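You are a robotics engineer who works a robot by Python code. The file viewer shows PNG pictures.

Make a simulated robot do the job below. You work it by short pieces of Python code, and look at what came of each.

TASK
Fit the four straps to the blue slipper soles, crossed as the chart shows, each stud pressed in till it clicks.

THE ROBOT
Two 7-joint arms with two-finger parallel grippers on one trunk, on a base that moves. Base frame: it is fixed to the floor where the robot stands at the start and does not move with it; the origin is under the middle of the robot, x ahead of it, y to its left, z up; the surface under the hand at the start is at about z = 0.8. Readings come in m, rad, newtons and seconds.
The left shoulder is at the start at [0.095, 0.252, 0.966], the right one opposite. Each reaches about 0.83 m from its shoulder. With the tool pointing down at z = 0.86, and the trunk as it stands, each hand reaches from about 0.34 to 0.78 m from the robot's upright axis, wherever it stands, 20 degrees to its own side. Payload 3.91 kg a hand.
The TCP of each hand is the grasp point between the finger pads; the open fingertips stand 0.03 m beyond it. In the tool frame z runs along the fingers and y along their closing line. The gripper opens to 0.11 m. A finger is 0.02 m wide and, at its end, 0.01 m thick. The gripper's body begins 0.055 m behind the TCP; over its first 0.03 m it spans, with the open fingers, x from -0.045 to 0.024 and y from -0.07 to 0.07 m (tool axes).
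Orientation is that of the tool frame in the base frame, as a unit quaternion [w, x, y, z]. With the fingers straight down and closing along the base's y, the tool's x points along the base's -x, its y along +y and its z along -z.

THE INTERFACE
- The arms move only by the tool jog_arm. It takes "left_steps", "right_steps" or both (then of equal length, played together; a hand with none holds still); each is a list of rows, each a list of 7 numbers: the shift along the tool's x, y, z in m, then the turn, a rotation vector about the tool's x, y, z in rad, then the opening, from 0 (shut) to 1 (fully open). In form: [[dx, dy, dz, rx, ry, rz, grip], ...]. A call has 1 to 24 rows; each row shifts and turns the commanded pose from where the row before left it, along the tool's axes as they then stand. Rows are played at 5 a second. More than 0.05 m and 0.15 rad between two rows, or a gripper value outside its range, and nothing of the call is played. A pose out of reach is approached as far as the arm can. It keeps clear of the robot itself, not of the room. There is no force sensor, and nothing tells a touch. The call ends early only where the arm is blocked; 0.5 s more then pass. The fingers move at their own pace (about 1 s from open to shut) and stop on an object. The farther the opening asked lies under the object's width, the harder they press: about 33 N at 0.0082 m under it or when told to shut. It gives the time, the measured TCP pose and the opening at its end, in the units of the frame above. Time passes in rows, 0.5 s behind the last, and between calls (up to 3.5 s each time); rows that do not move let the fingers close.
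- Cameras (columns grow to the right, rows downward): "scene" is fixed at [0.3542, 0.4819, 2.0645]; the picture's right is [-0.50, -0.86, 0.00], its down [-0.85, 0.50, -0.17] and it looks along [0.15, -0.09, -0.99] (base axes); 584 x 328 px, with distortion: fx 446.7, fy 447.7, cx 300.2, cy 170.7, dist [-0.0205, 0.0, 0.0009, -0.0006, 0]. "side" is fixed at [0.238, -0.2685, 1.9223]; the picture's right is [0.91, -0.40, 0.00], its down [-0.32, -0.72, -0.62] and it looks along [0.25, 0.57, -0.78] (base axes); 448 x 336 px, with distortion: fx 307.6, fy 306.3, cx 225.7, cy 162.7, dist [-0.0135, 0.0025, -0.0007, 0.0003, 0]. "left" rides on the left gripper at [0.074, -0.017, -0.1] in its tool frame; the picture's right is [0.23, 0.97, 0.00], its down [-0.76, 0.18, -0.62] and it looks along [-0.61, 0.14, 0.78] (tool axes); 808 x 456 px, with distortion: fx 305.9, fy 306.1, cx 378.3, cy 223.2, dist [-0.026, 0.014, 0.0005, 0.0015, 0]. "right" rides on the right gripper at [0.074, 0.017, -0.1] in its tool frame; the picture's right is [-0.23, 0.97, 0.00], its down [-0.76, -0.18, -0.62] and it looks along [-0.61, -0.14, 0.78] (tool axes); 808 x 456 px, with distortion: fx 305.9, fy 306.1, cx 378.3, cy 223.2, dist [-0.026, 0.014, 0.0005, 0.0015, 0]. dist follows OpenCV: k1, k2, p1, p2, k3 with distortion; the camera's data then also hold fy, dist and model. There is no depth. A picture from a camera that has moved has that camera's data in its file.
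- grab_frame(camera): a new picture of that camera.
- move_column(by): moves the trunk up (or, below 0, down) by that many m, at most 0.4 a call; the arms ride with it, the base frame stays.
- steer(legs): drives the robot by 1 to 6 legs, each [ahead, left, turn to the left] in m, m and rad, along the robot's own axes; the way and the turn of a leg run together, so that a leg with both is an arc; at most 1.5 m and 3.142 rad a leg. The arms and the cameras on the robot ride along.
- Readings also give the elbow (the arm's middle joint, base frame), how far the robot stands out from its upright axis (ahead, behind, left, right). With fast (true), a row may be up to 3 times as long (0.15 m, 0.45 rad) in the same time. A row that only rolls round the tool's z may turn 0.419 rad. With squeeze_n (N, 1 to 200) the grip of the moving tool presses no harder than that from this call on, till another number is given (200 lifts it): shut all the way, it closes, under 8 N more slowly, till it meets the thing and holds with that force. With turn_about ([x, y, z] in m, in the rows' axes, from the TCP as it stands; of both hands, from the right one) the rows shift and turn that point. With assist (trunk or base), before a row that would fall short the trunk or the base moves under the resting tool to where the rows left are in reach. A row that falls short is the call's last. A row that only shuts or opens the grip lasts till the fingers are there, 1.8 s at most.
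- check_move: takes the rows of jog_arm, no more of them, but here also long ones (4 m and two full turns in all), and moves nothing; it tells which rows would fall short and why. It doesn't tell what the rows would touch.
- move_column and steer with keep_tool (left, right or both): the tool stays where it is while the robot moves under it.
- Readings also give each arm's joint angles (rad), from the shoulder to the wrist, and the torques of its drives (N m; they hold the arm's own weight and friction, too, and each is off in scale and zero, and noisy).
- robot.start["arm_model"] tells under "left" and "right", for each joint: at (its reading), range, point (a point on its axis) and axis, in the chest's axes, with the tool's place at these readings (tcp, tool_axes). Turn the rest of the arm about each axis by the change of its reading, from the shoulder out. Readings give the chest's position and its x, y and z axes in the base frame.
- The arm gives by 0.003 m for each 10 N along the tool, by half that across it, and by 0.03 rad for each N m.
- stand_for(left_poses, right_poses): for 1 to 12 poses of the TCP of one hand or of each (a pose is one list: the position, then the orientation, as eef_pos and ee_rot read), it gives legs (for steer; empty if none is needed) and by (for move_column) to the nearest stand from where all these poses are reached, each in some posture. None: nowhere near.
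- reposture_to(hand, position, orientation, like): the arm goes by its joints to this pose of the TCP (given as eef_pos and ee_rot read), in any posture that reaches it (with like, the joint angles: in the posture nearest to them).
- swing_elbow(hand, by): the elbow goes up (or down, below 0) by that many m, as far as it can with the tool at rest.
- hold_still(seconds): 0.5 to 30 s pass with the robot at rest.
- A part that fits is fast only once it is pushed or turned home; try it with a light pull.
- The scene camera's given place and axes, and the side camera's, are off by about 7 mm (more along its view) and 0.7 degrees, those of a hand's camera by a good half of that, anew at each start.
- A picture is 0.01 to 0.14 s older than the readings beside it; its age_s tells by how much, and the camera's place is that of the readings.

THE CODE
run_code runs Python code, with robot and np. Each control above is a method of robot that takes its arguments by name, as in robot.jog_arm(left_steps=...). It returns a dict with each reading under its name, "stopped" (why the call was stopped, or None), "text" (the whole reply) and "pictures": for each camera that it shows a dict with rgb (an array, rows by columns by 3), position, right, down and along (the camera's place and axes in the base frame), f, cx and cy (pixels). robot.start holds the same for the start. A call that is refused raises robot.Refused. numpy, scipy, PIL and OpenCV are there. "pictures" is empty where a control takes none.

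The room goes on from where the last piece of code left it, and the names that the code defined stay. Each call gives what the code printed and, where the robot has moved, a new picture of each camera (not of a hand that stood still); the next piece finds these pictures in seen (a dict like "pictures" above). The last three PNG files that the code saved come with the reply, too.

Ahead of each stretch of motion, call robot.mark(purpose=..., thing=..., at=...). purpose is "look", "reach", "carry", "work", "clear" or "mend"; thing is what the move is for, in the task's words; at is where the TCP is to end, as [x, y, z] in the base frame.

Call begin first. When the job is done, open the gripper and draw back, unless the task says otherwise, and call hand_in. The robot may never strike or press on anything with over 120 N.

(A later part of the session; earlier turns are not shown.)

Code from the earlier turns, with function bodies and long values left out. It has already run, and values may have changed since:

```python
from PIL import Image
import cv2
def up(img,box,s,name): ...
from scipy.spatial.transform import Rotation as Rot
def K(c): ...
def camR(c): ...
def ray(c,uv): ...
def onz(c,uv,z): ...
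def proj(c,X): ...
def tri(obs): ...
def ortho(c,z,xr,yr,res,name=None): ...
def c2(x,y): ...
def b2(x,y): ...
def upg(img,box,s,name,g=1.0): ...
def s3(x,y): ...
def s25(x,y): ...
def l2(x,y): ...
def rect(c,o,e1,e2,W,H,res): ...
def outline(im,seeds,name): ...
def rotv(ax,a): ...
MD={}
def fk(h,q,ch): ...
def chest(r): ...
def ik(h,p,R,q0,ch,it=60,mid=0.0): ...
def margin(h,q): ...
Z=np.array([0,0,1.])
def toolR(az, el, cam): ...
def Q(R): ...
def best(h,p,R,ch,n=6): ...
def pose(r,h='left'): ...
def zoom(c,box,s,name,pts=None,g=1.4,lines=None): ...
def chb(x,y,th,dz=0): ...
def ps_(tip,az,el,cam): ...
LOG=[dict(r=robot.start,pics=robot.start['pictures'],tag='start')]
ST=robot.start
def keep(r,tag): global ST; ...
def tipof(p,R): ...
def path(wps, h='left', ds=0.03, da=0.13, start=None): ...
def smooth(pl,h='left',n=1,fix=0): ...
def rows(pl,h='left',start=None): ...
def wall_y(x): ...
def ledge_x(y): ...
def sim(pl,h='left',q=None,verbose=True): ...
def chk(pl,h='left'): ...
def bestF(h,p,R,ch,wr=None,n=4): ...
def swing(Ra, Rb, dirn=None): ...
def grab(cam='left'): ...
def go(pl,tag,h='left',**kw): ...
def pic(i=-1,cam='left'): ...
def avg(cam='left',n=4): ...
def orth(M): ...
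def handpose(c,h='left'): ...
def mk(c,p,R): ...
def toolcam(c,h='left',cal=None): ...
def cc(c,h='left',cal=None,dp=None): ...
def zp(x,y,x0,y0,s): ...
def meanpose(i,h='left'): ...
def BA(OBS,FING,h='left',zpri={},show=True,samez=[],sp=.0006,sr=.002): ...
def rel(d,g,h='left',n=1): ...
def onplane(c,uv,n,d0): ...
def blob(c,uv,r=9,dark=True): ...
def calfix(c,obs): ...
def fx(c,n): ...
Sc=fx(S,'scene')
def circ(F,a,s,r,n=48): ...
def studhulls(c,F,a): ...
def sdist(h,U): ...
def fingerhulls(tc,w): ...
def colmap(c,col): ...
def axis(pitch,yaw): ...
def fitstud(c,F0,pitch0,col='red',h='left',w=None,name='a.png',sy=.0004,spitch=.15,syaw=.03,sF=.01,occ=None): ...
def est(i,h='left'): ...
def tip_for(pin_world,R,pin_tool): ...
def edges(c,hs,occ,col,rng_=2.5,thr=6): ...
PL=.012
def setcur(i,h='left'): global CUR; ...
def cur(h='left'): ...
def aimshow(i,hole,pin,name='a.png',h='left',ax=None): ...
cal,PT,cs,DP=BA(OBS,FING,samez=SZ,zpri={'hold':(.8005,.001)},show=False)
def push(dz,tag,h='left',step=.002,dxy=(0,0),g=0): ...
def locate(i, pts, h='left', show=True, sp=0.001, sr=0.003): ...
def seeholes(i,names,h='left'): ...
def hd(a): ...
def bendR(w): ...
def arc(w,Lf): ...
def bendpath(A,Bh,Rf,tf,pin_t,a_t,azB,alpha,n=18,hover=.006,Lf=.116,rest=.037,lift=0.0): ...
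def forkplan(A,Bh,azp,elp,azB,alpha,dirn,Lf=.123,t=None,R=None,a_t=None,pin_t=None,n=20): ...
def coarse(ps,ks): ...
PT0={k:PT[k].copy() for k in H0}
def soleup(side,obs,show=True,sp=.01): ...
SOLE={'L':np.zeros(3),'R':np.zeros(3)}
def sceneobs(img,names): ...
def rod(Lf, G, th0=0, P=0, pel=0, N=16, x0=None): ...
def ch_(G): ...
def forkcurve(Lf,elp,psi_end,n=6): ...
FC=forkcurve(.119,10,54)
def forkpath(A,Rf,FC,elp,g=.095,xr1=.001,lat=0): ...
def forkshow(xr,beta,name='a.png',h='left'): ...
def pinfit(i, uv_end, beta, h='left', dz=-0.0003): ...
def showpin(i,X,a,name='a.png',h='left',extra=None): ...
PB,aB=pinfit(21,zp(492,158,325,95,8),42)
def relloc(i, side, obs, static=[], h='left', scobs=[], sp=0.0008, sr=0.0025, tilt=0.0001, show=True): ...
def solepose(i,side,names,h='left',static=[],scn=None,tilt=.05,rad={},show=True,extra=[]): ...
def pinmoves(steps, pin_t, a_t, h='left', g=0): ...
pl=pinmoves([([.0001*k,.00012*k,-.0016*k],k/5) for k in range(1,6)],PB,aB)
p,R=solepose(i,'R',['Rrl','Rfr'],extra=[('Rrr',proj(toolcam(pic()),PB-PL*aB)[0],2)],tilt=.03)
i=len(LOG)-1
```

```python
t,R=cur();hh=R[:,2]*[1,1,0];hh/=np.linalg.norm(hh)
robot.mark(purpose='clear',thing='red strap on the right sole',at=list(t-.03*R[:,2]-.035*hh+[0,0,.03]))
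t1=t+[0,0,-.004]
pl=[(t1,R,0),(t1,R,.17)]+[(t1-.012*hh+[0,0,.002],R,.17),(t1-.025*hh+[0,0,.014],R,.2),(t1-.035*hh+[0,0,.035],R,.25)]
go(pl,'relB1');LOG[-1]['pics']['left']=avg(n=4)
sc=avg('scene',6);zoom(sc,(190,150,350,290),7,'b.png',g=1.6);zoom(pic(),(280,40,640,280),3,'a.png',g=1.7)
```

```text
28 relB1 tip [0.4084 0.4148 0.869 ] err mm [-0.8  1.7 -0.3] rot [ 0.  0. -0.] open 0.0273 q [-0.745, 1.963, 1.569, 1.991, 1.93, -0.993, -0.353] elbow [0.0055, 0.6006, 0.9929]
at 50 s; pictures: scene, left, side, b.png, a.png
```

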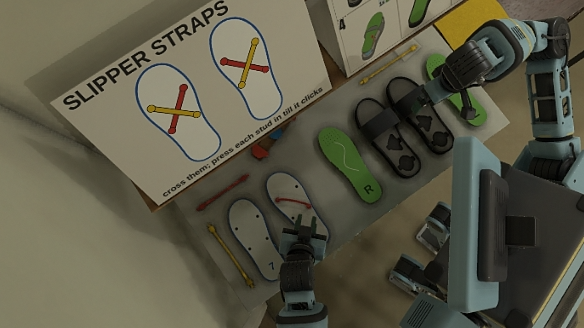

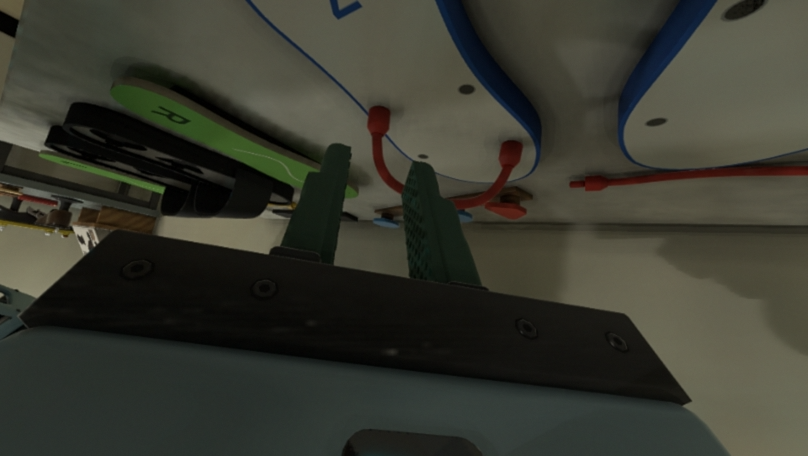

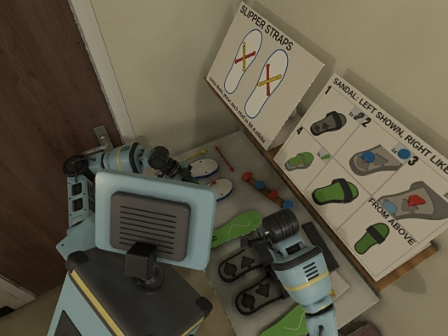

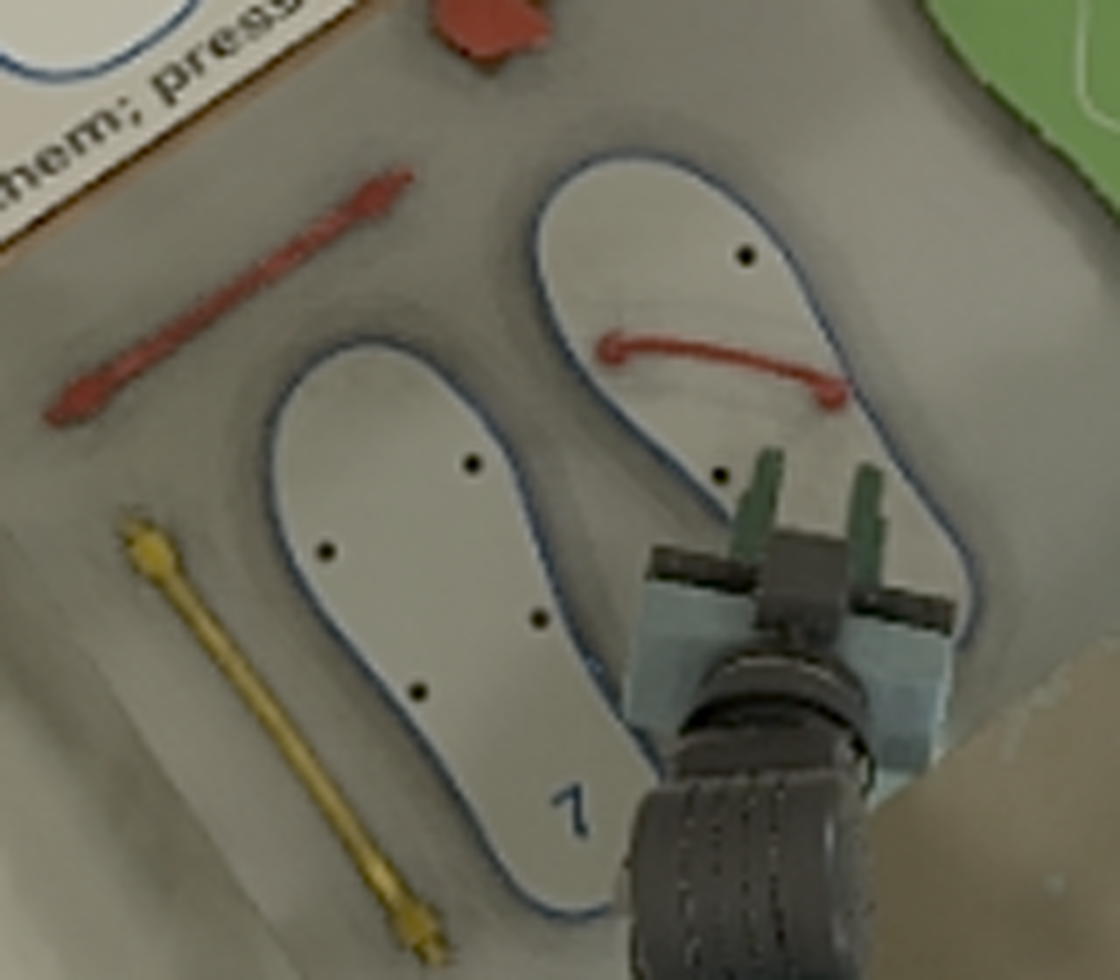

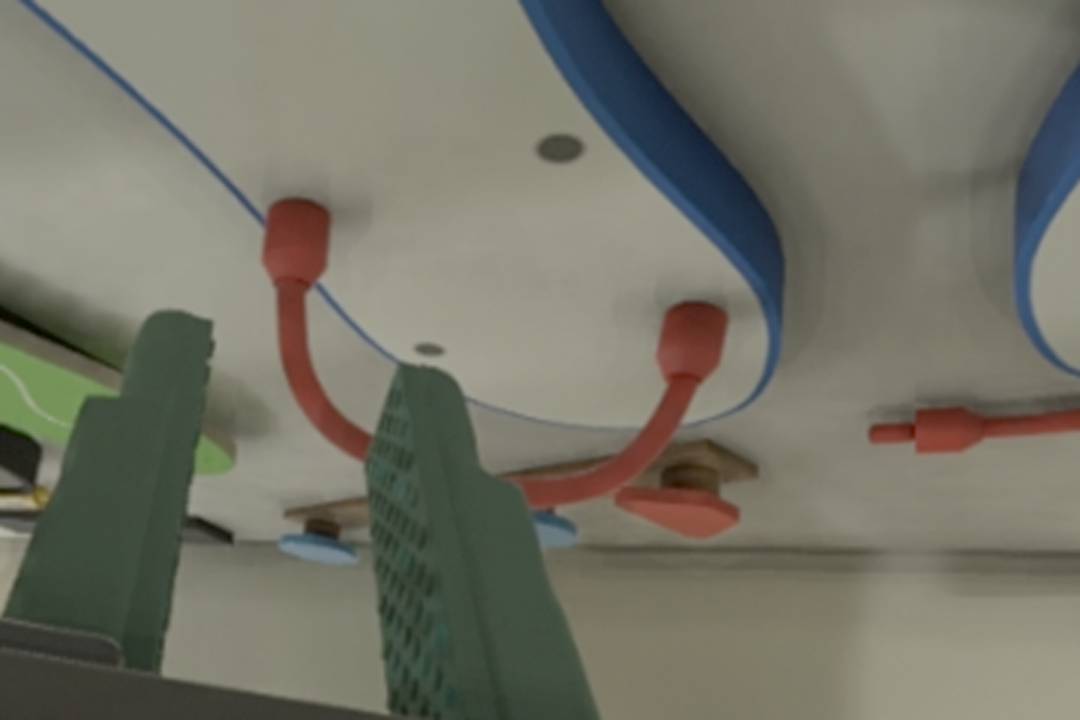

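```python
soleup('R',sceneobs(sc,['Rfr','Rrl']));soleup('L',sceneobs(sc,['Lfr','Lfl','Lrl','Lrr']))
def sim(pl,h='left',q=None,verbose=True,ch=None,tag=''):
    q=np.array(ST[h+'_joint angles']) if q is None else q;ch=chest(ST) if ch is None else ch;res=[];qs=[]
    for t,R,g in pl:
        p=t-.03*R[:,2];q,e,ps=ik(h,p,R,q,ch,12,0.05);qs.append(q)
        w=ps[5];el=ps[3];cam=p+R@[.085,-.017 if h=='left' else .017,-.112]
        body=np.array([p+R@[a,b,c] for a in(-.024,.024) for b in(-.06,.06) for c in(-.055,-.085)]+[p+R@[-.045,b,-.055] for b in(-.018,.018)])
        fore=[w+s*(el-w) for s in np.linspace(0,1,6)]
        cl=min(np.hypot(max(ledge_x(f[1])-f[0],0),max(1.16-f[2],0)) for f in fore)-.065
        cw=min(min(wall_y(f[0])-f[1] for f in fore)-.06,wall_y(cam[0])-cam[1]-.025,(wall_y(body[:,0])-body[:,1]).min())
        ft=min([f[2]-.055 for f in fore if f[0]>.27-.05]+[2])
        res.append((e,margin(h,q),cl,cw,body[:,2].min(),cam[2]-.02,ft))
    res=np.array(res);m=MD[h]['rg'];qs=np.array(qs);j=np.argmin(np.minimum(qs-m[:,0],m[:,1]-qs).min(0))+1
    if verbose: print(tag,'n',len(pl),'err %.4f margin %.2f'%(res[:,0].max(),res[:,1].min()),'(j%d)'%j,'ledge %.3f wall %.3f bodyz %.3f camz %.3f armz %.3f'%tuple(res[:,2:].min(0)),'q',np.round(q,2),'el',np.round(el,2))
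    return q
FCy=forkcurve(.158,10,54);print(FCy)
PN=np.array([.0185,0,.0515]);aN=axis(np.radians(43),0)
def strapseq(pick,azk,dk,A,azA,azp,dp,Bh,azB,alpha,Lf,FC,start,elp=10):
    out={};Rk=toolR(azk,43,'up');f,_=swing(start[1],Rk,dk)
    mid=(start[0]+pick)/2;mid[2]=.91
    out['pick']=path([(mid,f(.5),.3),(pick+[0,0,.04],Rk,.3),(pick,Rk,.2)],start=start)
    RA=toolR(azA,46,'down');f,_=swing(Rk,RA,dp[0]);tA=tip_for(A-Z*.012,RA,PN)
    out['A']=path([(pick+[0,0,.05],Rk,0),((pick+tA)/2+[0,0,.085],f(.5),0),(tA+[0,0,.03],RA,0),(tA,RA,0)],start=(pick,Rk))
    Rf=toolR(azp,elp,'up');h=hd(azp+180);f,_=swing(RA,Rf,dp[1]);Bc=A+Z*(Lf+.028)
    out['fork']=path([(tA-.03*RA[:,2]+[0,0,.005],f(.1,.03),.2),(Bc-.036*h-Z*.04,f(.6,.5),.15),(Bc-.02*h,Rf,.095)],start=(tA,RA))+forkpath(A,Rf,FC,elp)
    out['bend']=bendpath(A,Bh,Rf,out['fork'][-1][0],PN,aN,azB,alpha,n=22,Lf=Lf-.01,rest=.039)
    RB=toolR(azB,47,'down');tB=tip_for(Bh-Z*.012,RB,PN);out['B']=path([(tB,RB,0),(tB-.04*RB[:,2],RB,.2)],start=out['bend'][-1][:2])
    return out
def runseq(sq,q,ch,h='left'):
    for k,v in sq.items(): q=sim(v,h,q,True,ch,k)
    return q
t,R=cur();qB=np.array(ST['left_joint angles']);qF=qB.copy();qF[:3]=[qB[0]+np.pi,np.pi-qB[1],qB[2]-np.pi]
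s1=strapseq(np.array([.589,.649,.807]),275,1,PT['Lfr'],195,227,(-1,1),PT['Lrl'],227,20,.119,FC,(t,R))
s2=strapseq(np.array([.520,.660,.807]),186,1,PT['Lfl'],165,160,(-1,-1),PT['Lrr'],135,5,.158,FCy,s1['B'][-1][:2])
for nm,q0,ch in [('F step',qF,chb(.055,0,.414)),('B .1',qB,chb(0,0,.1))]:
    print(nm);q,e,_=ik('left',t-.03*R[:,2],R,q0,ch,40,.2);q=runseq(s1,q,ch);runseq(s2,q,ch)
```

```text
sole R [ 0.0004  0.0048 -0.0875] [-0.5  9.8  0.5 -7.3]
sole L [-0.0001 -0.001   0.0103] [  0.   -1.5   0.7   0.2   1.7  -0.  -24.7   1.2]
[[ 9.      1.7512  0.0164  0.162 ]
 [18.      3.9021  0.0343  0.1586]
 [27.      6.2051  0.0493  0.1537]
 [36.      9.6357  0.0653  0.1461]
 [45.     14.1114  0.0794  0.1372]
 [54.     20.8022  0.0928  0.1261]]
twist deg 2 offsets [ 0.0062  0.0067 -0.0032] [-0.0027  0.0024  0.0123]
twist deg -27 offsets [ 0.0125 -0.0046 -0.0058] [0.0076 0.0073 0.0236]
F step
pick n 16 err 0.0000 margin 0.29 (j6) ledge 0.043 wall 0.075 bodyz 0.832 camz 0.919 armz 0.902 q [ 2.33  0.37 -1.87  0.89  1.01 -1.6  -1.36] el [0.3  0.48 0.99]
A n 21 err 0.0000 margin 0.33 (j6) ledge 0.049 wall 0.077 bodyz 0.857 camz 0.857 armz 0.922 q [ 2.08  1.21 -1.32  2.11  1.05 -1.14  0.83] el [0.05 0.6  0.95]
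fork n 32 err 0.0000 margin 0.11 (j4) ledge 0.217 wall 0.075 bodyz 0.887 camz 0.866 armz 0.914 q [ 2.33  0.98 -1.69  2.09  0.21 -1.5  -1.53] el [0.13 0.59 0.98]
bend n 22 err 0.0002 margin 0.02 (j6) ledge 0.198 wall 0.095 bodyz 0.863 camz 0.869 armz 0.665 q [ 1.36 -0.22  0.22  2.13 -0.77 -1.88 -0.49] el [0.28 0.3  0.74]
B n 5 err 0.0000 margin 0.02 (j6) ledge 0.225 wall 0.165 bodyz 0.876 camz 0.860 armz 0.684 q [ 1.5  -0.35  0.49  2.28 -0.67 -1.99 -0.55] el [0.31 0.28 0.77]
pick n 32 err 0.0049 margin 0.02 (j6) ledge 0.202 wall 0.061 bodyz 0.832 camz 0.890 armz 0.712 q [ 2.55  1.18 -2.04  1.6   1.57 -0.59 -2.98] el [0.06 0.6  1.  ]
A n 27 err 0.0054 margin 0.02 (j7) ledge 0.180 wall 0.023 bodyz 0.857 camz 0.857 armz 0.926 q [ 2.19  1.29 -1.44  1.69  1.81 -0.92 -0.34] el [0.03 0.6  0.97]
fork n 34 err 0.0000 margin 0.36 (j5) ledge 0.198 wall 0.013 bodyz 0.887 camz 0.866 armz 0.921 q [ 2.    1.17 -1.17  1.59  2.29 -0.53  2.34] el [0.06 0.6  0.94]
bend n 22 err 0.0000 margin 0.03 (j6) ledge 0.179 wall -0.015 bodyz 0.878 camz 0.880 armz 0.805 q [ 1.58  1.16 -0.56  1.65  1.94 -1.51 -0.74] el [0.04 0.6  0.9 ]
B n 3 err 0.0000 margin 0.55 (j6) ledge 0.243 wall 0.041 bodyz 0.880 camz 0.860 armz 0.921 q [ 1.53  1.26 -0.52  1.7   1.98 -1.46 -0.82] el [0.01 0.6  0.91]
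B .1
pick n 16 err 0.0000 margin 0.17 (j2) ledge 0.043 wall 0.086 bodyz 0.832 camz 0.919 armz 0.902 q [-0.62  2.39  0.94  1.08  1.18 -1.53 -1.25] el [0.3  0.49 1.03]
A n 21 err 0.0000 margin 0.17 (j2) ledge 0.049 wall 0.086 bodyz 0.857 camz 0.857 armz 0.923 q [-0.26  1.5   1.03  2.17  1.07 -1.12  0.8 ] el [0.05 0.59 0.96]
fork n 32 err 0.0000 margin 0.04 (j4) ledge 0.217 wall 0.086 bodyz 0.887 camz 0.866 armz 0.914 q [-0.12  1.84  0.68  2.17  0.25 -1.46 -1.39] el [0.13 0.58 1.03]
bend n 22 err 0.0000 margin 0.02 (j6) ledge 0.198 wall 0.093 bodyz 0.863 camz 0.869 armz 0.885 q [ 0.13  1.73  0.57  2.21  0.92 -1.7   1.27] el [0.09 0.59 1.01]
B n 5 err 0.0000 margin 0.17 (j4) ledge 0.225 wall 0.086 bodyz 0.876 camz 0.860 armz 0.923 q [ 0.24  1.36  0.75  2.34  0.91 -1.72  1.19] el [0.04 0.59 0.91]
pick n 32 err 0.0097 margin 0.02 (j7) ledge 0.202 wall 0.061 bodyz 0.832 camz 0.890 armz 0.901 q [-1.08  1.53  1.7   1.67  1.45 -0.72 -2.98] el [0.05 0.59 0.97]
A n 27 err 0.0098 margin 0.02 (j1) ledge 0.180 wall 0.023 bodyz 0.857 camz 0.857 armz 0.922 q [-0.45  1.45  1.24  1.73  1.8  -0.98 -0.37] el [0.03 0.59 0.95]
fork n 34 err 0.0000 margin 0.35 (j5) ledge 0.198 wall 0.013 bodyz 0.887 camz 0.866 armz 0.930 q [-0.24  1.55  1.01  1.64  2.51 -0.49  2.18] el [0.06 0.59 0.96]
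bend n 22 err 0.0000 margin 0.03 (j6) ledge 0.179 wall -0.015 bodyz 0.878 camz 0.880 armz 0.799 q [ 0.58  1.25  0.56  1.69  1.9  -1.61 -0.73] el [0.06 0.58 0.88]
B n 3 err 0.0000 margin 0.35 (j6) ledge 0.243 wall 0.041 bodyz 0.880 camz 0.860 armz 0.912 q [ 0.47  1.21  0.76  1.73  1.86 -1.66 -0.79] el [0.04 0.58 0.87]
at 50 s; pictures: none, as the robot has not moved
```

```python
def sblob(img,uv,search=2.5):
    g=img['rgb'].astype(np.float32).mean(2);g1=cv2.GaussianBlur(g,(0,0),.8)-cv2.GaussianBlur(g,(0,0),2.0)
    u,v=uv;ys,xs=np.mgrid[int(v)-4:int(v)+6,int(u)-4:int(u)+6];m=np.hypot(xs-u,ys-v)<=search;k=np.argmin(np.where(m,g1[ys,xs],99));x,y=xs.ravel()[k],ys.ravel()[k]
    w=g[y-2:y+3,x-2:x+3];w=np.clip(np.percentile(w,55)-w-3,0,None);yy,xx=np.mgrid[-2:3,-2:3];w=w*(np.hypot(xx,yy)<2.3)
    return (x+(w*xx).sum()/w.sum(),y+(w*yy).sum()/w.sum())
def sceneobs(img,names,search=2.5):
    c=fx(img,'scene');return [(c,k,sblob(img,proj(c,PT[k])[0],search),.2) for k in names]
SOLE['R']=np.array([.002,-.002,0]);SOLE['L']=np.zeros(3)
for k in PT0: PT[k]=PT0[k]+(np.r_[SOLE[k[0]][:2],0])
soleup('R',sceneobs(sc,['Rfr','Rrl']));soleup('L',sceneobs(sc,['Lfr','Lfl','Lrl','Lrr']))
ims=[]
for i,box in[(10,(560,160,808,340)),(17,(560,160,808,340))]: ims.append(zoom(pic(i),box,3,None,g=1.8))
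Image.fromarray(np.hstack(ims)).save('a.png')
zoom(pic(0),(420,0,808,330),3,'b.png',g=1.6)
```

```text
sole R [ 0.0021 -0.0014  0.0071] [-0.   0.2  0.  -0.2]
sole L [-0.0002 -0.0004 -0.    ] [ 0.2 -0.6  0.1  0.2 -0.2  0.4 -0.1 -0. ]
at 50 s; pictures: a.png, b.png
```

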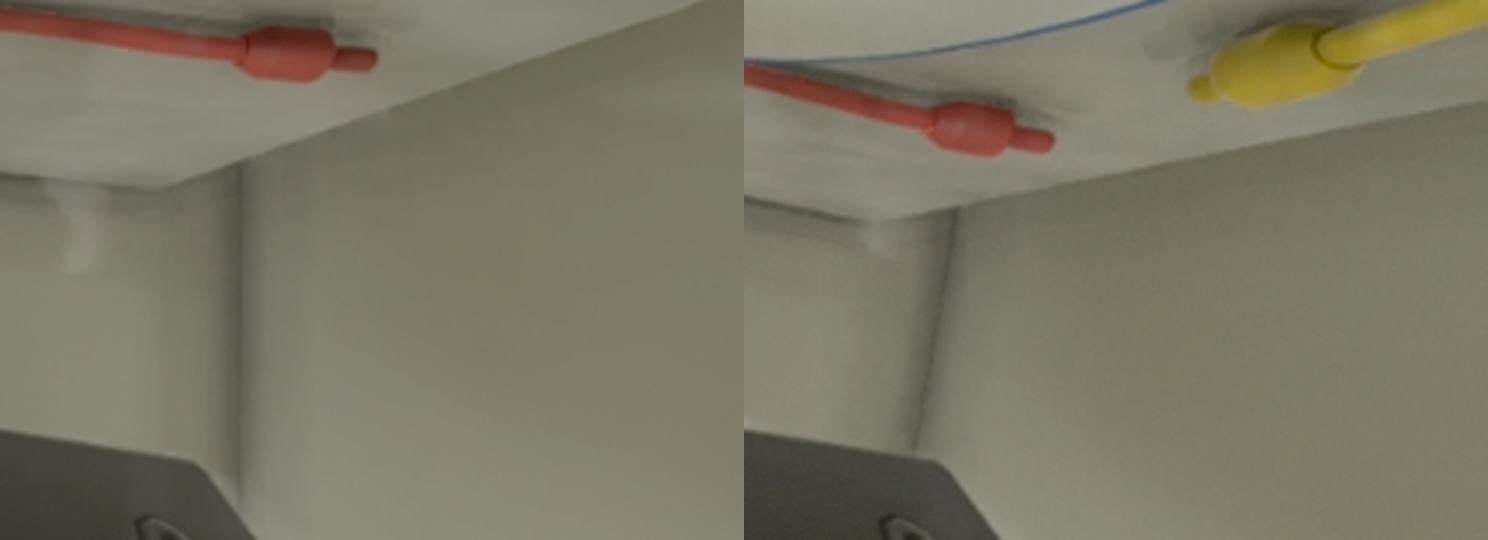

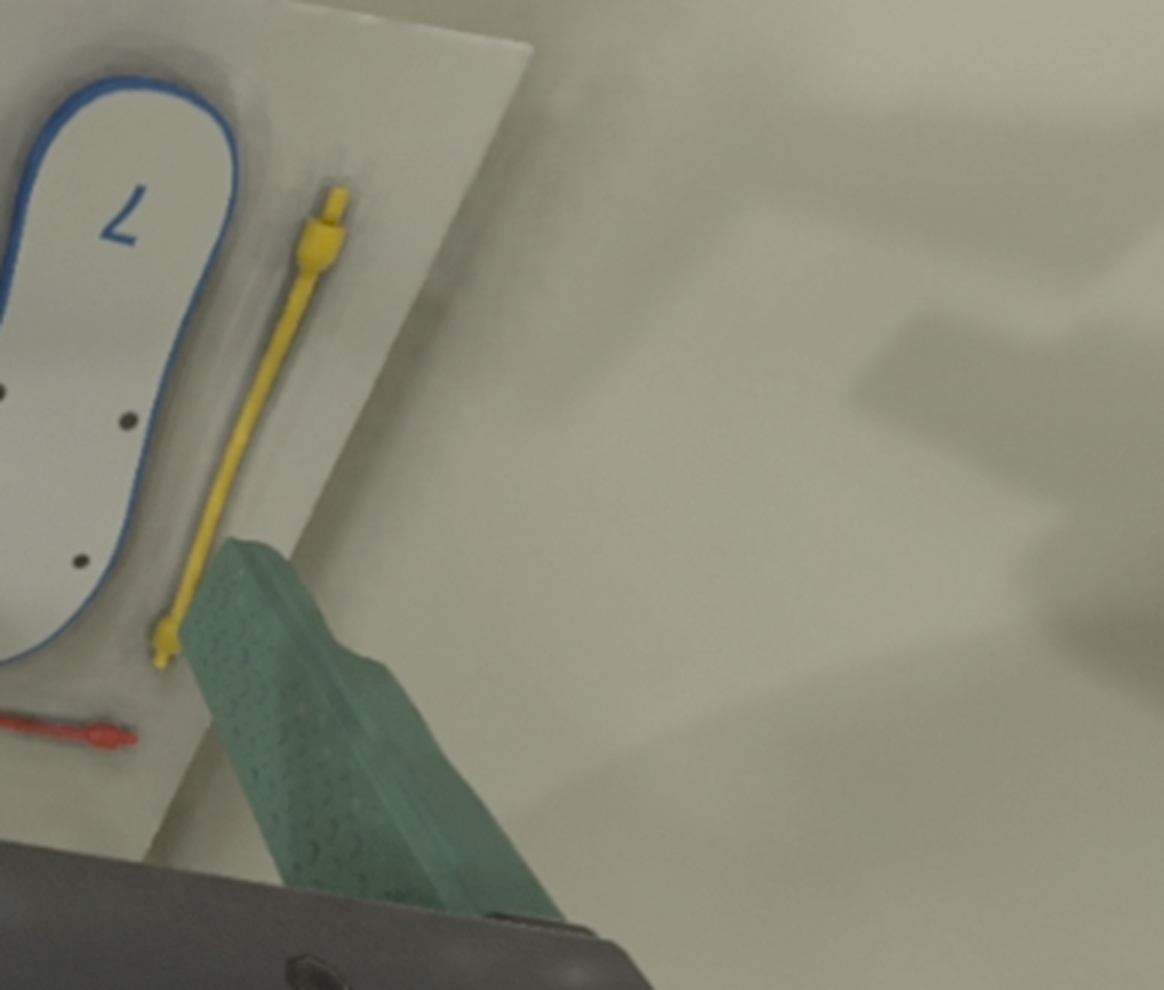

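```python
lines=[(cs[10],[zp(242,180,560,160,3),zp(238,480,560,160,3)]),(cc(pic(17)),[zp(958-744,220,560,160,3),zp(917-744,440,560,160,3)]),(Sc,[s25(10,268),s25(190,357)])]
A_=[];b_=[]
for c,uvs in lines:
    for uv in uvs:
        d=ray(c,uv)[:2];n=np.array([-d[1],d[0]])/np.linalg.norm(d);A_.append(n);b_.append(n@c['position'][:2]);print(c['position'],np.degrees(np.arctan2(d[1],d[0])))
print(np.linalg.lstsq(np.array(A_),np.array(b_),rcond=None)[0])
print('table back-left',onz(cs[10],zp(158,190,560,160,3),.8),'front-left',onz(cs[0],zp(531,46,420,0,3),.8),onz(cs[0],zp(148,858,420,0,3),.8))
print('floor',onz(Sc,s25(668,790),0.0),onz(Sc,s25(660,815),0.0))
# the yellow strap's far stud, from two hand views
print(tri([(cs[0],zp(160,660,420,0,3)),(cc(pic(17)),zp(1197-744,90,560,160,3))]),onz(cs[0],zp(160,660,420,0,3),.807),onz(cs[0],zp(338,192,420,0,3),.807))
print('r2 left pin',tri([(cs[0],zp(133,739,420,0,3)),(cs[10],zp(375,60,560,160,3)),(cc(pic(17)),zp(1052-744,141,560,160,3))]),onz(cs[0],zp(133,739,420,0,3),.807))
```

```text
[0.3575 0.4833 0.9102] 34.88135053464786
[0.3575 0.4833 0.9102] 34.819274609297935
[0.3345 0.4919 0.8981] 32.367576158910346
[0.3345 0.4919 0.8981] 32.32624112759674
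[0.3513 0.4781 2.0755] 35.003831672233595
[0.3513 0.4781 2.0755] 35.13685573327785
[0.715  0.7328]
table back-left [0.7549 0.7278 0.8   ] front-left [0.2663 0.6782 0.8   ] [0.683  0.7228 0.8   ]
floor [0.1595 0.738  0.    ] [0.129  0.7711 0.    ]
(array([0.5329, 0.6585, 0.8104]), [np.float64(0.0016769911188637243), np.float64(0.0016769911188637596)]) [0.5341 0.6617 0.807 ] [0.3212 0.6354 0.807 ]
r2 left pin (array([0.5851, 0.6695, 0.8088]), [np.float64(0.0009044951860993244), np.float64(0.0012392918542408953), np.float64(0.00033938638699327456)]) [0.5872 0.67   0.807 ]
at 50 s; pictures: none, as the robot has not moved
```

```python
def wall_y(x): return 0.695+0.10*x
def jsim(q0,q1,ch,h='left',show=True):
    out=[]
    for s in np.linspace(0,1,21):
        q=q0+(q1-q0)*s;p,R,ps,_=fk(h,q,ch);t=tipof(p,R);w=ps[5];cam=p+R@[.085,-.017,-.112]
        body=np.array([p+R@[a,b,c] for a in(-.045,.024) for b in(-.06,.06) for c in(-.055,-.085)])
        allp=np.vstack([body,t,cam]);out.append((*t,*w,allp[:,2].min(),min((wall_y(allp[:,0])-allp[:,1]).min()-.02,wall_y(w[0])-w[1]-.055),np.hypot(max(ledge_x(w[1])-w[0],0),max(1.16-w[2],0))-.06))
    out=np.array(out)
    if show: print(np.round(out[::2],3))
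    return out
ch=chest(ST);qB=np.array(ST['left_joint angles'])
for tip,az,el in [((.51,.57,.90),265,48),((.50,.52,.91),255,50)]:
    Rk=toolR(az,el,'up');q1,e,ps=ik('left',np.array(tip)-.03*Rk[:,2],Rk,[2.33,.5,-1.87,1.0,1.0,-1.6,-1.36],ch,60,.1);print(q1,e,ps[3]);jsim(qB,q1,ch)
q,e,ps=ik('right',*pose(ST,'right'),np.array(ST['right_joint angles']),chb(.059,0,.414),60,.1);print('right keep',q,e,ps[3])
```

```text
[ 2.549   0.4941 -1.8188  1.3171  1.157  -1.7485 -1.3497] 5.507566839166375e-08 [0.2004 0.5076 1.0587]
[[ 0.41   0.414  0.87   0.298  0.509  1.034  0.87   0.161  0.252]
 [ 0.373  0.531  0.866  0.255  0.575  1.046  0.866  0.09   0.282]
 [ 0.318  0.623  0.85   0.203  0.636  1.037  0.85   0.008  0.329]
 [ 0.271  0.673  0.811  0.162  0.679  1.002  0.811 -0.044  0.375]
 [ 0.258  0.681  0.756  0.157  0.698  0.95   0.756 -0.059  0.4  ]
 [ 0.286  0.654  0.705  0.195  0.693  0.902  0.705 -0.037  0.392]
 [ 0.341  0.608  0.679  0.269  0.661  0.88   0.679  0.006  0.351]
 [ 0.402  0.562  0.683  0.353  0.607  0.893  0.683  0.053  0.286]
 [ 0.454  0.535  0.718  0.426  0.54   0.936  0.718  0.098  0.212]
 [ 0.492  0.54   0.786  0.475  0.474  0.995  0.786  0.143  0.139]
 [ 0.51   0.57   0.9    0.497  0.423  1.064  0.9    0.156  0.075]]
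[ 2.5869  0.5421 -1.7746  1.5286  1.2001 -1.7498 -1.3575] 5.458215907345428e-08 [0.1852 0.5166 1.0686]
[[ 0.41   0.414  0.87   0.298  0.509  1.034  0.87   0.161  0.252]
 [ 0.373  0.521  0.868  0.256  0.567  1.048  0.868  0.098  0.281]
 [ 0.322  0.604  0.857  0.206  0.62   1.043  0.857  0.026  0.325]
 [ 0.28   0.649  0.825  0.169  0.658  1.014  0.825 -0.02   0.366]
 [ 0.271  0.655  0.78   0.164  0.675  0.971  0.78  -0.031  0.386]
 [ 0.298  0.629  0.74   0.2    0.668  0.933  0.74  -0.009  0.373]
 [ 0.35   0.583  0.721  0.267  0.635  0.918  0.721  0.031  0.329]
 [ 0.406  0.534  0.729  0.343  0.58   0.935  0.729  0.075  0.265]
 [ 0.453  0.501  0.761  0.406  0.509  0.976  0.761  0.126  0.196]
 [ 0.485  0.496  0.817  0.446  0.438  1.026  0.817  0.178  0.136]
 [ 0.5    0.52   0.91   0.463  0.383  1.079  0.91   0.205  0.095]]
right keep [ 2.7846  0.7169 -1.3568  1.9209 -0.9425  1.931  -1.359 ] 1.2146023504555254e-07 [ 0.5334 -0.2814  1.1148]
at 50 s; pictures: none, as the robot has not moved
```

```python
def bendpath2(A,Bh,Rf,tf,pin_t,a_t,azB,alpha,dirn,n=22,hover=.006,Lf=.109,rest=.039,lift=0.,show=True):
    # the hand keeps its heading and rolls; the stud's place follows the strap's free arc
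    d=(Bh-A)*[1,1,0];d/=np.linalg.norm(d);el=np.degrees(np.arcsin(a_t[2]));Rend=bendR(-np.radians(alpha)*d)@toolR(azB,el,'down')
    f,roll=swing(Rf,Rend,dirn);n=max(n,int(np.ceil(np.hypot(roll,np.arccos(Rf[:,2]@Rend[:,2]))/.138)))
    def wof(s):
        a=f(s)@a_t;th=np.arccos(np.clip(a[2],-1,1));u=np.r_[a[:2],0];u/=np.linalg.norm(u)+1e-9;k=np.clip((s-.45)/.5,0,1);k=k*k*(3-2*k);u=u*(1-k)+d*k;return th*u/np.linalg.norm(u)
    pinp=lambda s:A+Z*.017+arc(wof(s),Lf)+rest*(f(s)@a_t)
    o0=(tf-.03*Rf[:,2]+Rf@pin_t)-pinp(0);o1=Bh+Z*hover-pinp(1)
    out=[(tip_for(pinp(s)+o0*(1-s)+o1*s+Z*lift*np.sin(np.pi*s**2),f(s),pin_t),f(s),0) for s in np.linspace(0,1,n+1)[1:]]
    if show:
        R0=bendR(wof(0)).T@Rf;print('twist',[int(np.degrees(Rot.from_matrix(R0.T@bendR(wof(s)).T@f(s)).as_rotvec()@a_t)) for s in(.25,.5,.75,1)],'offsets',o0,o1,'roll %.2f'%roll)
    return out
def strapseq(pick,azk,dk,A,azA,azp,dp,Bh,azB,alpha,Lf,FC,start,elp=10,azk_el=43):
    out={};Rk=toolR(azk,azk_el,'up');f,_=swing(start[1],Rk,dk)
    mid=(start[0]+pick)/2;mid[2]=.92
    out['pick']=path([(mid,f(.5),.3),(pick+[0,0,.04],Rk,.3),(pick,Rk,.2)],start=start)
    RA=toolR(azA,46,'down');f,_=swing(Rk,RA,dp[0]);tA=tip_for(A-Z*.012,RA,PN)
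    out['A']=path([(pick+[0,0,.05],Rk,0),(.3*pick+.7*tA+[0,0,.085],f(.5),0),(tA+[0,0,.03],RA,0),(tA,RA,0)],start=(pick,Rk))
    Rf=toolR(azp,elp,'up');h=hd(azp+180);f,_=swing(RA,Rf,dp[1]);Bc=A+Z*(Lf+.028)
    out['fork']=path([(tA-.03*RA[:,2]+[0,0,.005],f(.1,.03),.2),(Bc-.03*h-Z*.04,f(.6,.5),.15),(Bc-.02*h,Rf,.095)],start=(tA,RA))+forkpath(A,Rf,FC,elp)
    out['bend']=bendpath2(A,Bh,Rf,out['fork'][-1][0],PN,aN,azB,alpha,-dp[1],Lf=Lf-.01)
    RB=toolR(azB,47,'down');tB=tip_for(Bh-Z*.012,RB,PN);out['B']=path([(tB,RB,0),(tB-.04*RB[:,2],RB,.2)],start=out['bend'][-1][:2])
    return out
s1=strapseq(np.array([.588,.650,.807]),275,1,PT['Lfr'],195,222,(-1,1),PT['Lrl'],215,20,.119,FC,(t,R))
s2=strapseq(np.array([.515,.660,.807]),190,1,PT['Lfl'],175,172,(-1,-1),PT['Lrr'],135,3,.158,FCy,s1['B'][-1][:2],elp=15)
for nm,q0,ch in [('B .15',qB,chb(0.004,0,.15)),('B 0',qB,chb(0.004,0,0))]:
    print(nm);q,e,_=ik('left',t-.03*R[:,2],R,q0,ch,40,.2);q=runseq(s1,q,ch);runseq(s2,q,ch)
```

```text
twist [-8, -10, 22, 18] offsets [ 0.0068  0.0061 -0.0032] [-0.0026  0.0024  0.0123] roll -2.76
twist [4, 0, -51, -40] offsets [ 0.0076 -0.0011 -0.0007] [0.006  0.0056 0.0254] roll 3.45
B .15
pick n 16 err 0.0000 margin 0.09 (j2) ledge 0.039 wall 0.042 bodyz 0.832 camz 0.920 armz 0.902 q [-0.64  2.47  0.95  1.03  1.19 -1.52 -1.26] el [0.3  0.49 1.02]
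A n 21 err 0.0000 margin 0.09 (j2) ledge 0.052 wall 0.042 bodyz 0.857 camz 0.857 armz 0.927 q [-0.32  1.59  1.06  2.16  1.08 -1.07  0.85] el [0.05 0.6  0.97]
fork n 32 err 0.0000 margin 0.06 (j4) ledge 0.224 wall 0.042 bodyz 0.887 camz 0.866 armz 0.914 q [-0.15  1.88  0.71  2.16  0.24 -1.35 -1.38] el [0.12 0.59 1.03]
bend n 22 err 0.0000 margin 0.27 (j4) ledge 0.213 wall 0.043 bodyz 0.873 camz 0.880 armz 0.919 q [-0.13  1.68  0.9   2.19  0.96 -1.59  1.01] el [0.07 0.6  0.99]
B n 5 err 0.0000 margin 0.20 (j4) ledge 0.237 wall 0.042 bodyz 0.880 camz 0.860 armz 0.927 q [-0.05  1.37  1.01  2.31  1.02 -1.49  0.98] el [-0.    0.59  0.92]
pick n 30 err 0.0000 margin 0.08 (j7) ledge 0.205 wall 0.022 bodyz 0.832 camz 0.891 armz 0.902 q [-0.23  1.61  0.84  1.68  1.41 -0.71 -2.9 ] el [0.05 0.6  0.97]
A n 27 err 0.0000 margin 0.07 (j7) ledge 0.189 wall 0.006 bodyz 0.857 camz 0.857 armz 0.924 q [-0.06  1.49  0.85  1.83  1.58 -0.94 -0.05] el [0.02 0.6  0.95]
fork n 34 err 0.0000 margin 0.07 (j7) ledge 0.191 wall 0.023 bodyz 0.888 camz 0.867 armz 0.934 q [-0.08  1.63  0.85  1.72  1.89 -0.38  2.88] el [0.05 0.6  0.98]
bend n 26 err 0.0000 margin 0.24 (j7) ledge 0.181 wall 0.017 bodyz 0.886 camz 0.879 armz 0.941 q [ 0.06  1.47  0.81  1.71  2.11 -1.33 -0.85] el [0.02 0.59 0.95]
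B n 3 err 0.0000 margin 0.58 (j6) ledge 0.243 wall 0.002 bodyz 0.880 camz 0.860 armz 0.928 q [ 0.09  1.39  0.89  1.72  2.05 -1.43 -0.87] el [0.01 0.59 0.93]
B 0
pick n 16 err 0.0000 margin 0.22 (j6) ledge 0.039 wall 0.058 bodyz 0.832 camz 0.920 armz 0.902 q [-0.58  2.17  0.97  1.24  1.08 -1.6  -1.22] el [0.3  0.51 1.02]
A n 21 err 0.0000 margin 0.28 (j4) ledge 0.052 wall 0.060 bodyz 0.857 camz 0.857 armz 0.898 q [-0.08  1.24  1.    2.23  1.06 -1.29  0.65] el [0.06 0.58 0.89]
fork n 32 err 0.0172 margin 0.02 (j4) ledge 0.224 wall 0.059 bodyz 0.887 camz 0.866 armz 0.907 q [-0.26  1.49  0.95  2.27  0.17 -1.38 -1.67] el [0.11 0.59 0.95]
bend n 22 err 0.0000 margin 0.19 (j4) ledge 0.213 wall 0.059 bodyz 0.873 camz 0.880 armz 0.904 q [ 0.08  1.31  0.89  2.28  0.83 -1.81  0.77] el [0.08 0.58 0.9 ]
B n 5 err 0.0000 margin 0.14 (j4) ledge 0.237 wall 0.069 bodyz 0.880 camz 0.860 armz 0.902 q [ 0.05  1.05  1.15  2.37  0.98 -1.7   0.75] el [0.03 0.55 0.84]
pick n 30 err 0.0011 margin 0.02 (j7) ledge 0.205 wall 0.022 bodyz 0.832 camz 0.891 armz 0.902 q [-0.85  1.34  1.5   1.74  1.43 -0.75 -2.98] el [0.05 0.58 0.96]
A n 27 err 0.0010 margin 0.02 (j7) ledge 0.189 wall 0.006 bodyz 0.857 camz 0.857 armz 0.921 q [-0.39  1.23  1.29  1.88  1.56 -1.06 -0.12] el [0.03 0.58 0.92]
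fork n 34 err 0.0000 margin 0.11 (j7) ledge 0.191 wall 0.023 bodyz 0.888 camz 0.867 armz 0.929 q [-0.32  1.34  1.26  1.78  1.76 -0.57  2.88] el [0.07 0.58 0.93]
bend n 26 err 0.0000 margin 0.23 (j7) ledge 0.181 wall 0.017 bodyz 0.886 camz 0.879 armz 0.927 q [-0.12  1.21  1.19  1.75  1.99 -1.54 -0.81] el [0.04 0.57 0.89]
B n 3 err 0.0000 margin 0.41 (j6) ledge 0.243 wall 0.002 bodyz 0.880 camz 0.860 armz 0.918 q [-0.13  1.17  1.29  1.75  1.97 -1.6  -0.85] el [0.03 0.57 0.89]
at 50 s; pictures: none, as the robot has not moved
```

```python
robot.mark(purpose='reach',thing='red strap in front of the left sole',at=[0.59,0.628,0.827])
r=keep(robot.steer(legs=[[0,0,-0.27]],keep_tool='both'),'turn2');print(r['text'])
LOG[-1]['pics']={'left':grab()}
t,R=cur()
r2tipL=np.array([.5862,.6698,.807]);ax2=r2tipL-PT['r2tip'];az2=np.degrees(np.arctan2(ax2[1],ax2[0]));print(az2)
s1=strapseq(r2tipL-.026*hd(az2),az2+180,1,PT['Lfr'],195,222,(-1,1),PT['Lrl'],215,20,.119,FC,(t,R))
runseq(s1,None,None)
chk(coarse([s1['pick'],s1['A']],[2,2]))
chk(coarse([s1['pick'],s1['A'],s1['fork'],s1['bend'],s1['B']],[6,5,4,5,5]))
```

```text
time_s: 52.7
left_eef_pos: [0.3943, 0.4283, 0.8928]
left_ee_rot: [0.333, 0.324, 0.877, -0.123]
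left_opening: 0.0273
left_joint angles: [-0.641, 1.478, 1.548, 2.18, 1.929, -1.1, -0.351]
left_joint torques: [7.32, 3.54, 7.75, -1.15, 0.29, 0.62, -0.1]
left_elbow: [0.0096, 0.5932, 0.9632]
right_eef_pos: [0.4991, -0.0029, 1.0508]
right_ee_rot: [0.002, 0.004, 1.0, 0.001]
right_opening: 0.1097
right_joint angles: [2.684, 0.335, -1.351, 1.471, -1.15, 1.951, -1.723]
right_joint torques: [13.15, -0.18, 5.27, -2.0, -0.05, -0.04, -0.04]
right_elbow: [0.4255, -0.2742, 1.1162]
trunk travel left (down, up): [-0.223, 0.291]
robot x, y, heading: [-0.0005, -0.0009, 0.145]
stands out: [0.54, 0.323, 0.652, 0.405]
chest position: [0.0785, 0.0119, 0.9778]
chest axes: [[0.7836, 0.1129, -0.6109], [-0.1428, 0.9898, -0.0001], [0.6047, 0.0873, 0.7917]]
95.60207616617656
twist [-8, -10, 22, 18] offsets [ 0.0068  0.0061 -0.0032] [-0.0026  0.0024  0.0123] roll -2.76
pick n 16 err 0.0000 margin 0.09 (j2) ledge 0.037 wall 0.042 bodyz 0.832 camz 0.921 armz 0.902 q [-0.67  2.47  1.01  1.01  1.16 -1.55 -1.27] el [0.3  0.49 1.02]
A n 21 err 0.0000 margin 0.09 (j2) ledge 0.051 wall 0.042 bodyz 0.857 camz 0.857 armz 0.927 q [-0.35  1.59  1.08  2.15  1.08 -1.07  0.85] el [0.05 0.6  0.97]
fork n 32 err 0.0000 margin 0.07 (j4) ledge 0.224 wall 0.041 bodyz 0.887 camz 0.866 armz 0.914 q [-0.16  1.88  0.73  2.16  0.24 -1.35 -1.39] el [0.12 0.59 1.03]
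bend n 22 err 0.0000 margin 0.28 (j4) ledge 0.213 wall 0.042 bodyz 0.873 camz 0.880 armz 0.919 q [-0.14  1.68  0.91  2.19  0.96 -1.6   1.  ] el [0.07 0.6  0.99]
B n 5 err 0.0000 margin 0.21 (j4) ledge 0.237 wall 0.042 bodyz 0.880 camz 0.860 armz 0.927 q [-0.05  1.37  1.02  2.31  1.02 -1.49  0.98] el [-0.    0.59  0.92]
every row is in reach
every row is in reach
at 53 s; pictures: scene, side
```

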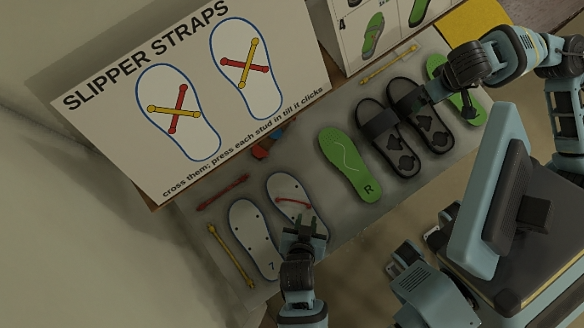

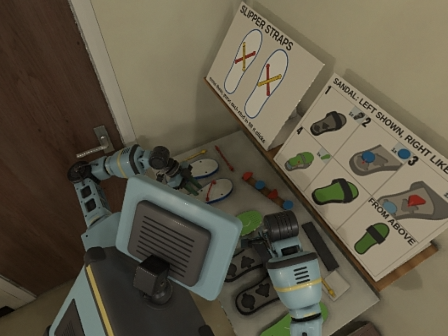

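```python
Rk=toolR(az2+180,43,'up');f,roll=swing(R,Rk,1);tk=r2tipL-.0287*hd(az2);tk[2]=.8085
pl=smooth(path([(np.array([.455,.49,.905]),f(.35),.25),(np.array([.54,.585,.885]),f(.78),.25),(tk+[0,-.004,.03],Rk,.24)],da=.14),n=2);sim(pl);chk(pl)
go(pl,'pre2');LOG[-1]['pics']['left']=avg(n=4);i=len(LOG)-1
c=cc(pic(),'left',None,meanpose(i))
zoom(pic(),(320,90,450,220),8,'a.png',g=1.8,pts=proj(c,[r2tipL,r2tipL-.012*hd(az2)]))
zoom(pic(),(0,0,808,330),2,'b.png',g=1.8)
```

```text
n 14 err 0.0000 margin 0.09 (j2) ledge 0.047 wall 0.042 bodyz 0.864 camz 0.920 armz 0.934 q [-0.62  2.48  1.02  1.03  1.17 -1.6  -1.29] el [0.3  0.49 1.03]
every row is in reach
30 pre2 tip [0.5869 0.6356 0.8395] err mm [-2.1 -1.7  1. ] rot [0.001 0.003 0.001] open 0.0273 q [-0.684, 2.44, 1.201, 1.038, 1.037, -1.682, -1.332] elbow [0.2937, 0.4952, 1.0105]
at 56 s; pictures: scene, left, side, a.png, b.png
```

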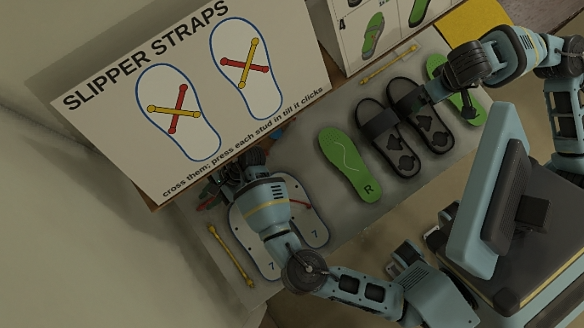

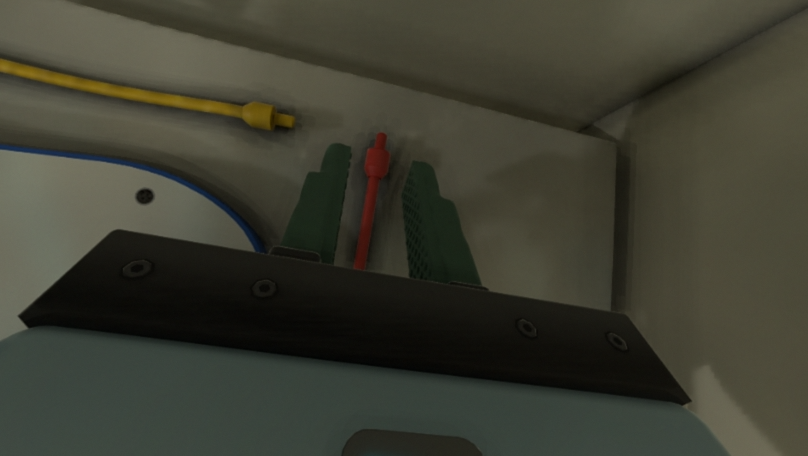

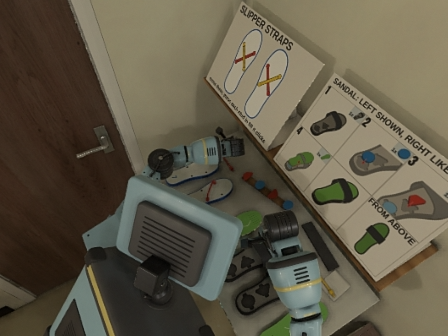

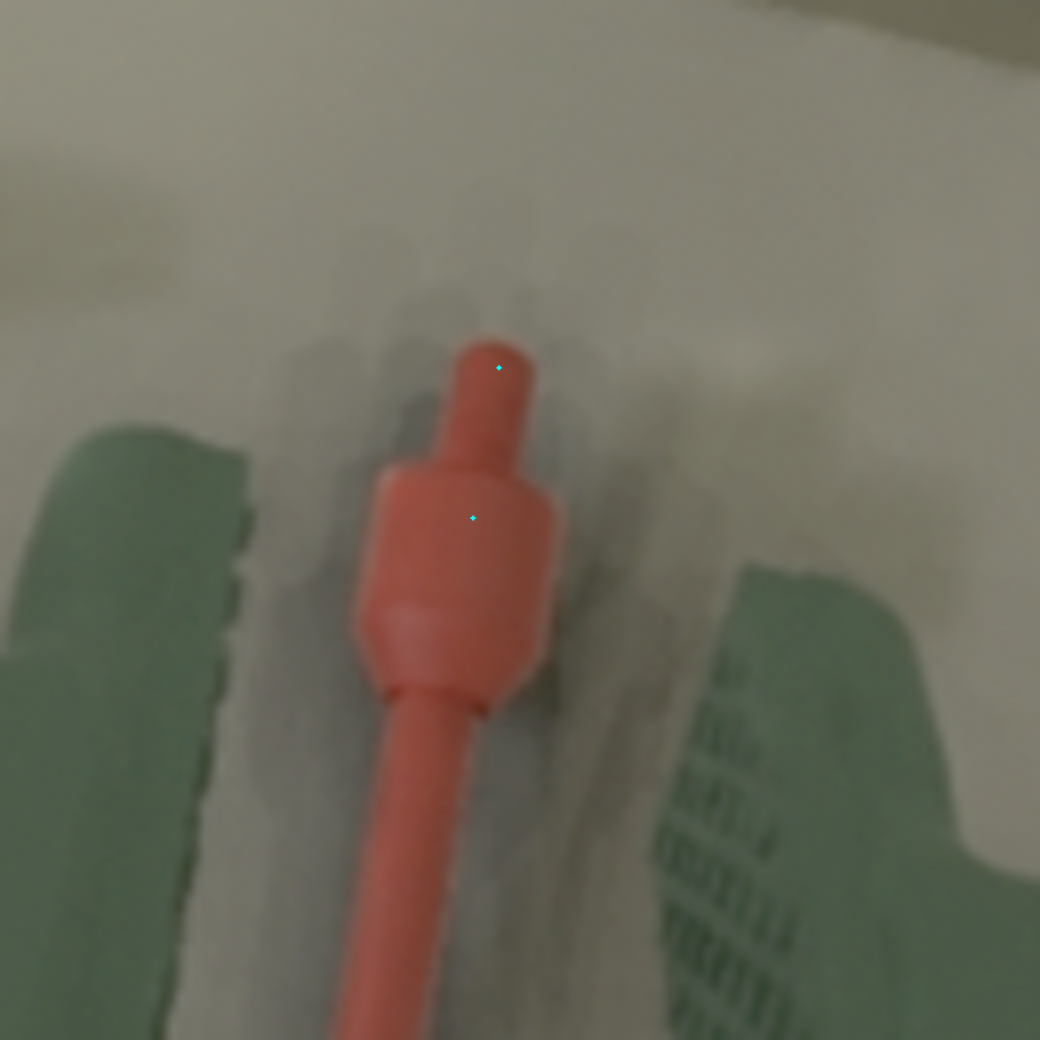

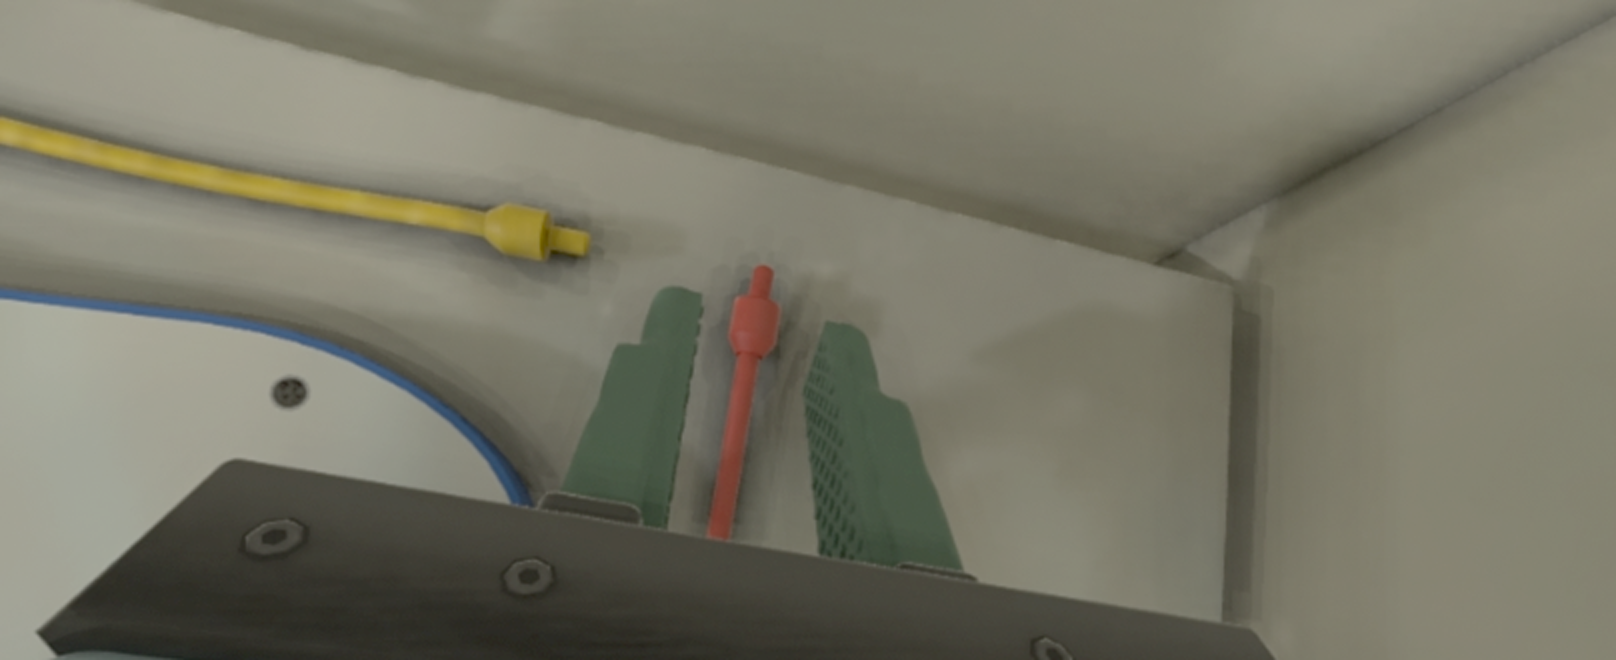

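```python
locate(i,[(PT['Lfl'],blob(pic(i),(144.5,196),13),.4)]);setcur(i);c=cc(pic(i),'left',None,DP[i])
lines.append((c,[l2(1600,20),l2(1300,183)]))
A_=[];b_=[]
for c_,uvs in lines:
    for uv in uvs:
        d=ray(c_,uv)[:2];n=np.array([-d[1],d[0]])/np.linalg.norm(d);A_.append(n);b_.append(n@c_['position'][:2])
print('corner',np.linalg.lstsq(np.array(A_),np.array(b_),rcond=None)[0],'table corner',onz(c,l2(1232,284),.8),onz(c,l2(140,3),.8))
ptip=onz(c,zp(495,355,320,90,8),.807);face=onz(c,zp(468,500,320,90,8),.807);back=onz(c,zp(381,1030,320,90,8),.805)
print(ptip,face,back,np.degrees(np.arctan2(*(ptip-back)[1::-1])),cur())
y1tip=onz(c,l2(586,243),.807);y1face=onz(c,l2(547,237),.807);y1back=onz(c,l2(350,200),.8045);print(y1tip,y1face,y1back,np.degrees(np.arctan2(*(y1tip-y1back)[1::-1])))
```

```text
loc 30 [-0.   0.1  0.   0.   0.  -0.1] [ 0. -0.] [0.587  0.6363 0.8397]
corner [0.7556 0.7601] table corner [0.7497 0.7255 0.8   ] [0.397  0.6919 0.8   ]
[0.5857 0.6708 0.807 ] [0.5867 0.6592 0.807 ] [0.5911 0.6196 0.805 ] 96.0001472018203 (array([0.587 , 0.6363, 0.8397]), array([[-0.064 ,  0.9952, -0.0741],
       [ 0.6785,  0.0978,  0.7281],
       [ 0.7318, -0.0037, -0.6815]]))
[0.5347 0.6614 0.807 ] [0.524  0.6595 0.807 ] [0.47   0.6535 0.8045] 6.93739249890781
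at 56 s; pictures: none, as the robot has not moved
```

```python
def wall_y(x): return 0.688+0.095*x
Rk=toolR(276,43,'up');tk=ptip-.0287*hd(96);tk[2]=.8083
pl=path([(tk,Rk,.16)],ds=.009);go(pl,'at2');LOG[-1]['pics']['left']=avg(n=4);i=len(LOG)-1
print(ST['left_joint torques'],LOG[-2]['r']['left_joint torques'])
locate(i,[(PT['Lfl'],blob(pic(i),proj(cc(pic(i)),PT['Lfl'])[0],15),.4)]);setcur(i);p,R=est(i)
X=R.T@(ptip-p);a=R.T@hd(96);print('pin',X,'rim',X-.024*a);showpin(i,X,a)
```

```text
31 at2 tip [0.5906 0.6425 0.8087] err mm [1.9 0.2 0.4] rot [-0.002 -0.002 -0.001] open 0.0181 q [-0.738, 2.45, 1.187, 1.004, 1.04, -1.627, -1.3] elbow [0.3015, 0.4914, 0.9941]
[21.82, 0.89, 5.82, -1.98, -0.72, -0.15, -0.13] [21.5, 1.44, 5.91, -2.11, -0.76, -0.08, -0.03]
loc 31 [-0.1 -0.8  0.1 -0.1  0.1  0.7] [-0.   0.1] [0.5907 0.641  0.8084]
pin [ 0.0196 -0.0019  0.0529] rim [ 0.0032 -0.0019  0.0354]
at 58 s; pictures: scene, left, side, a.png
```

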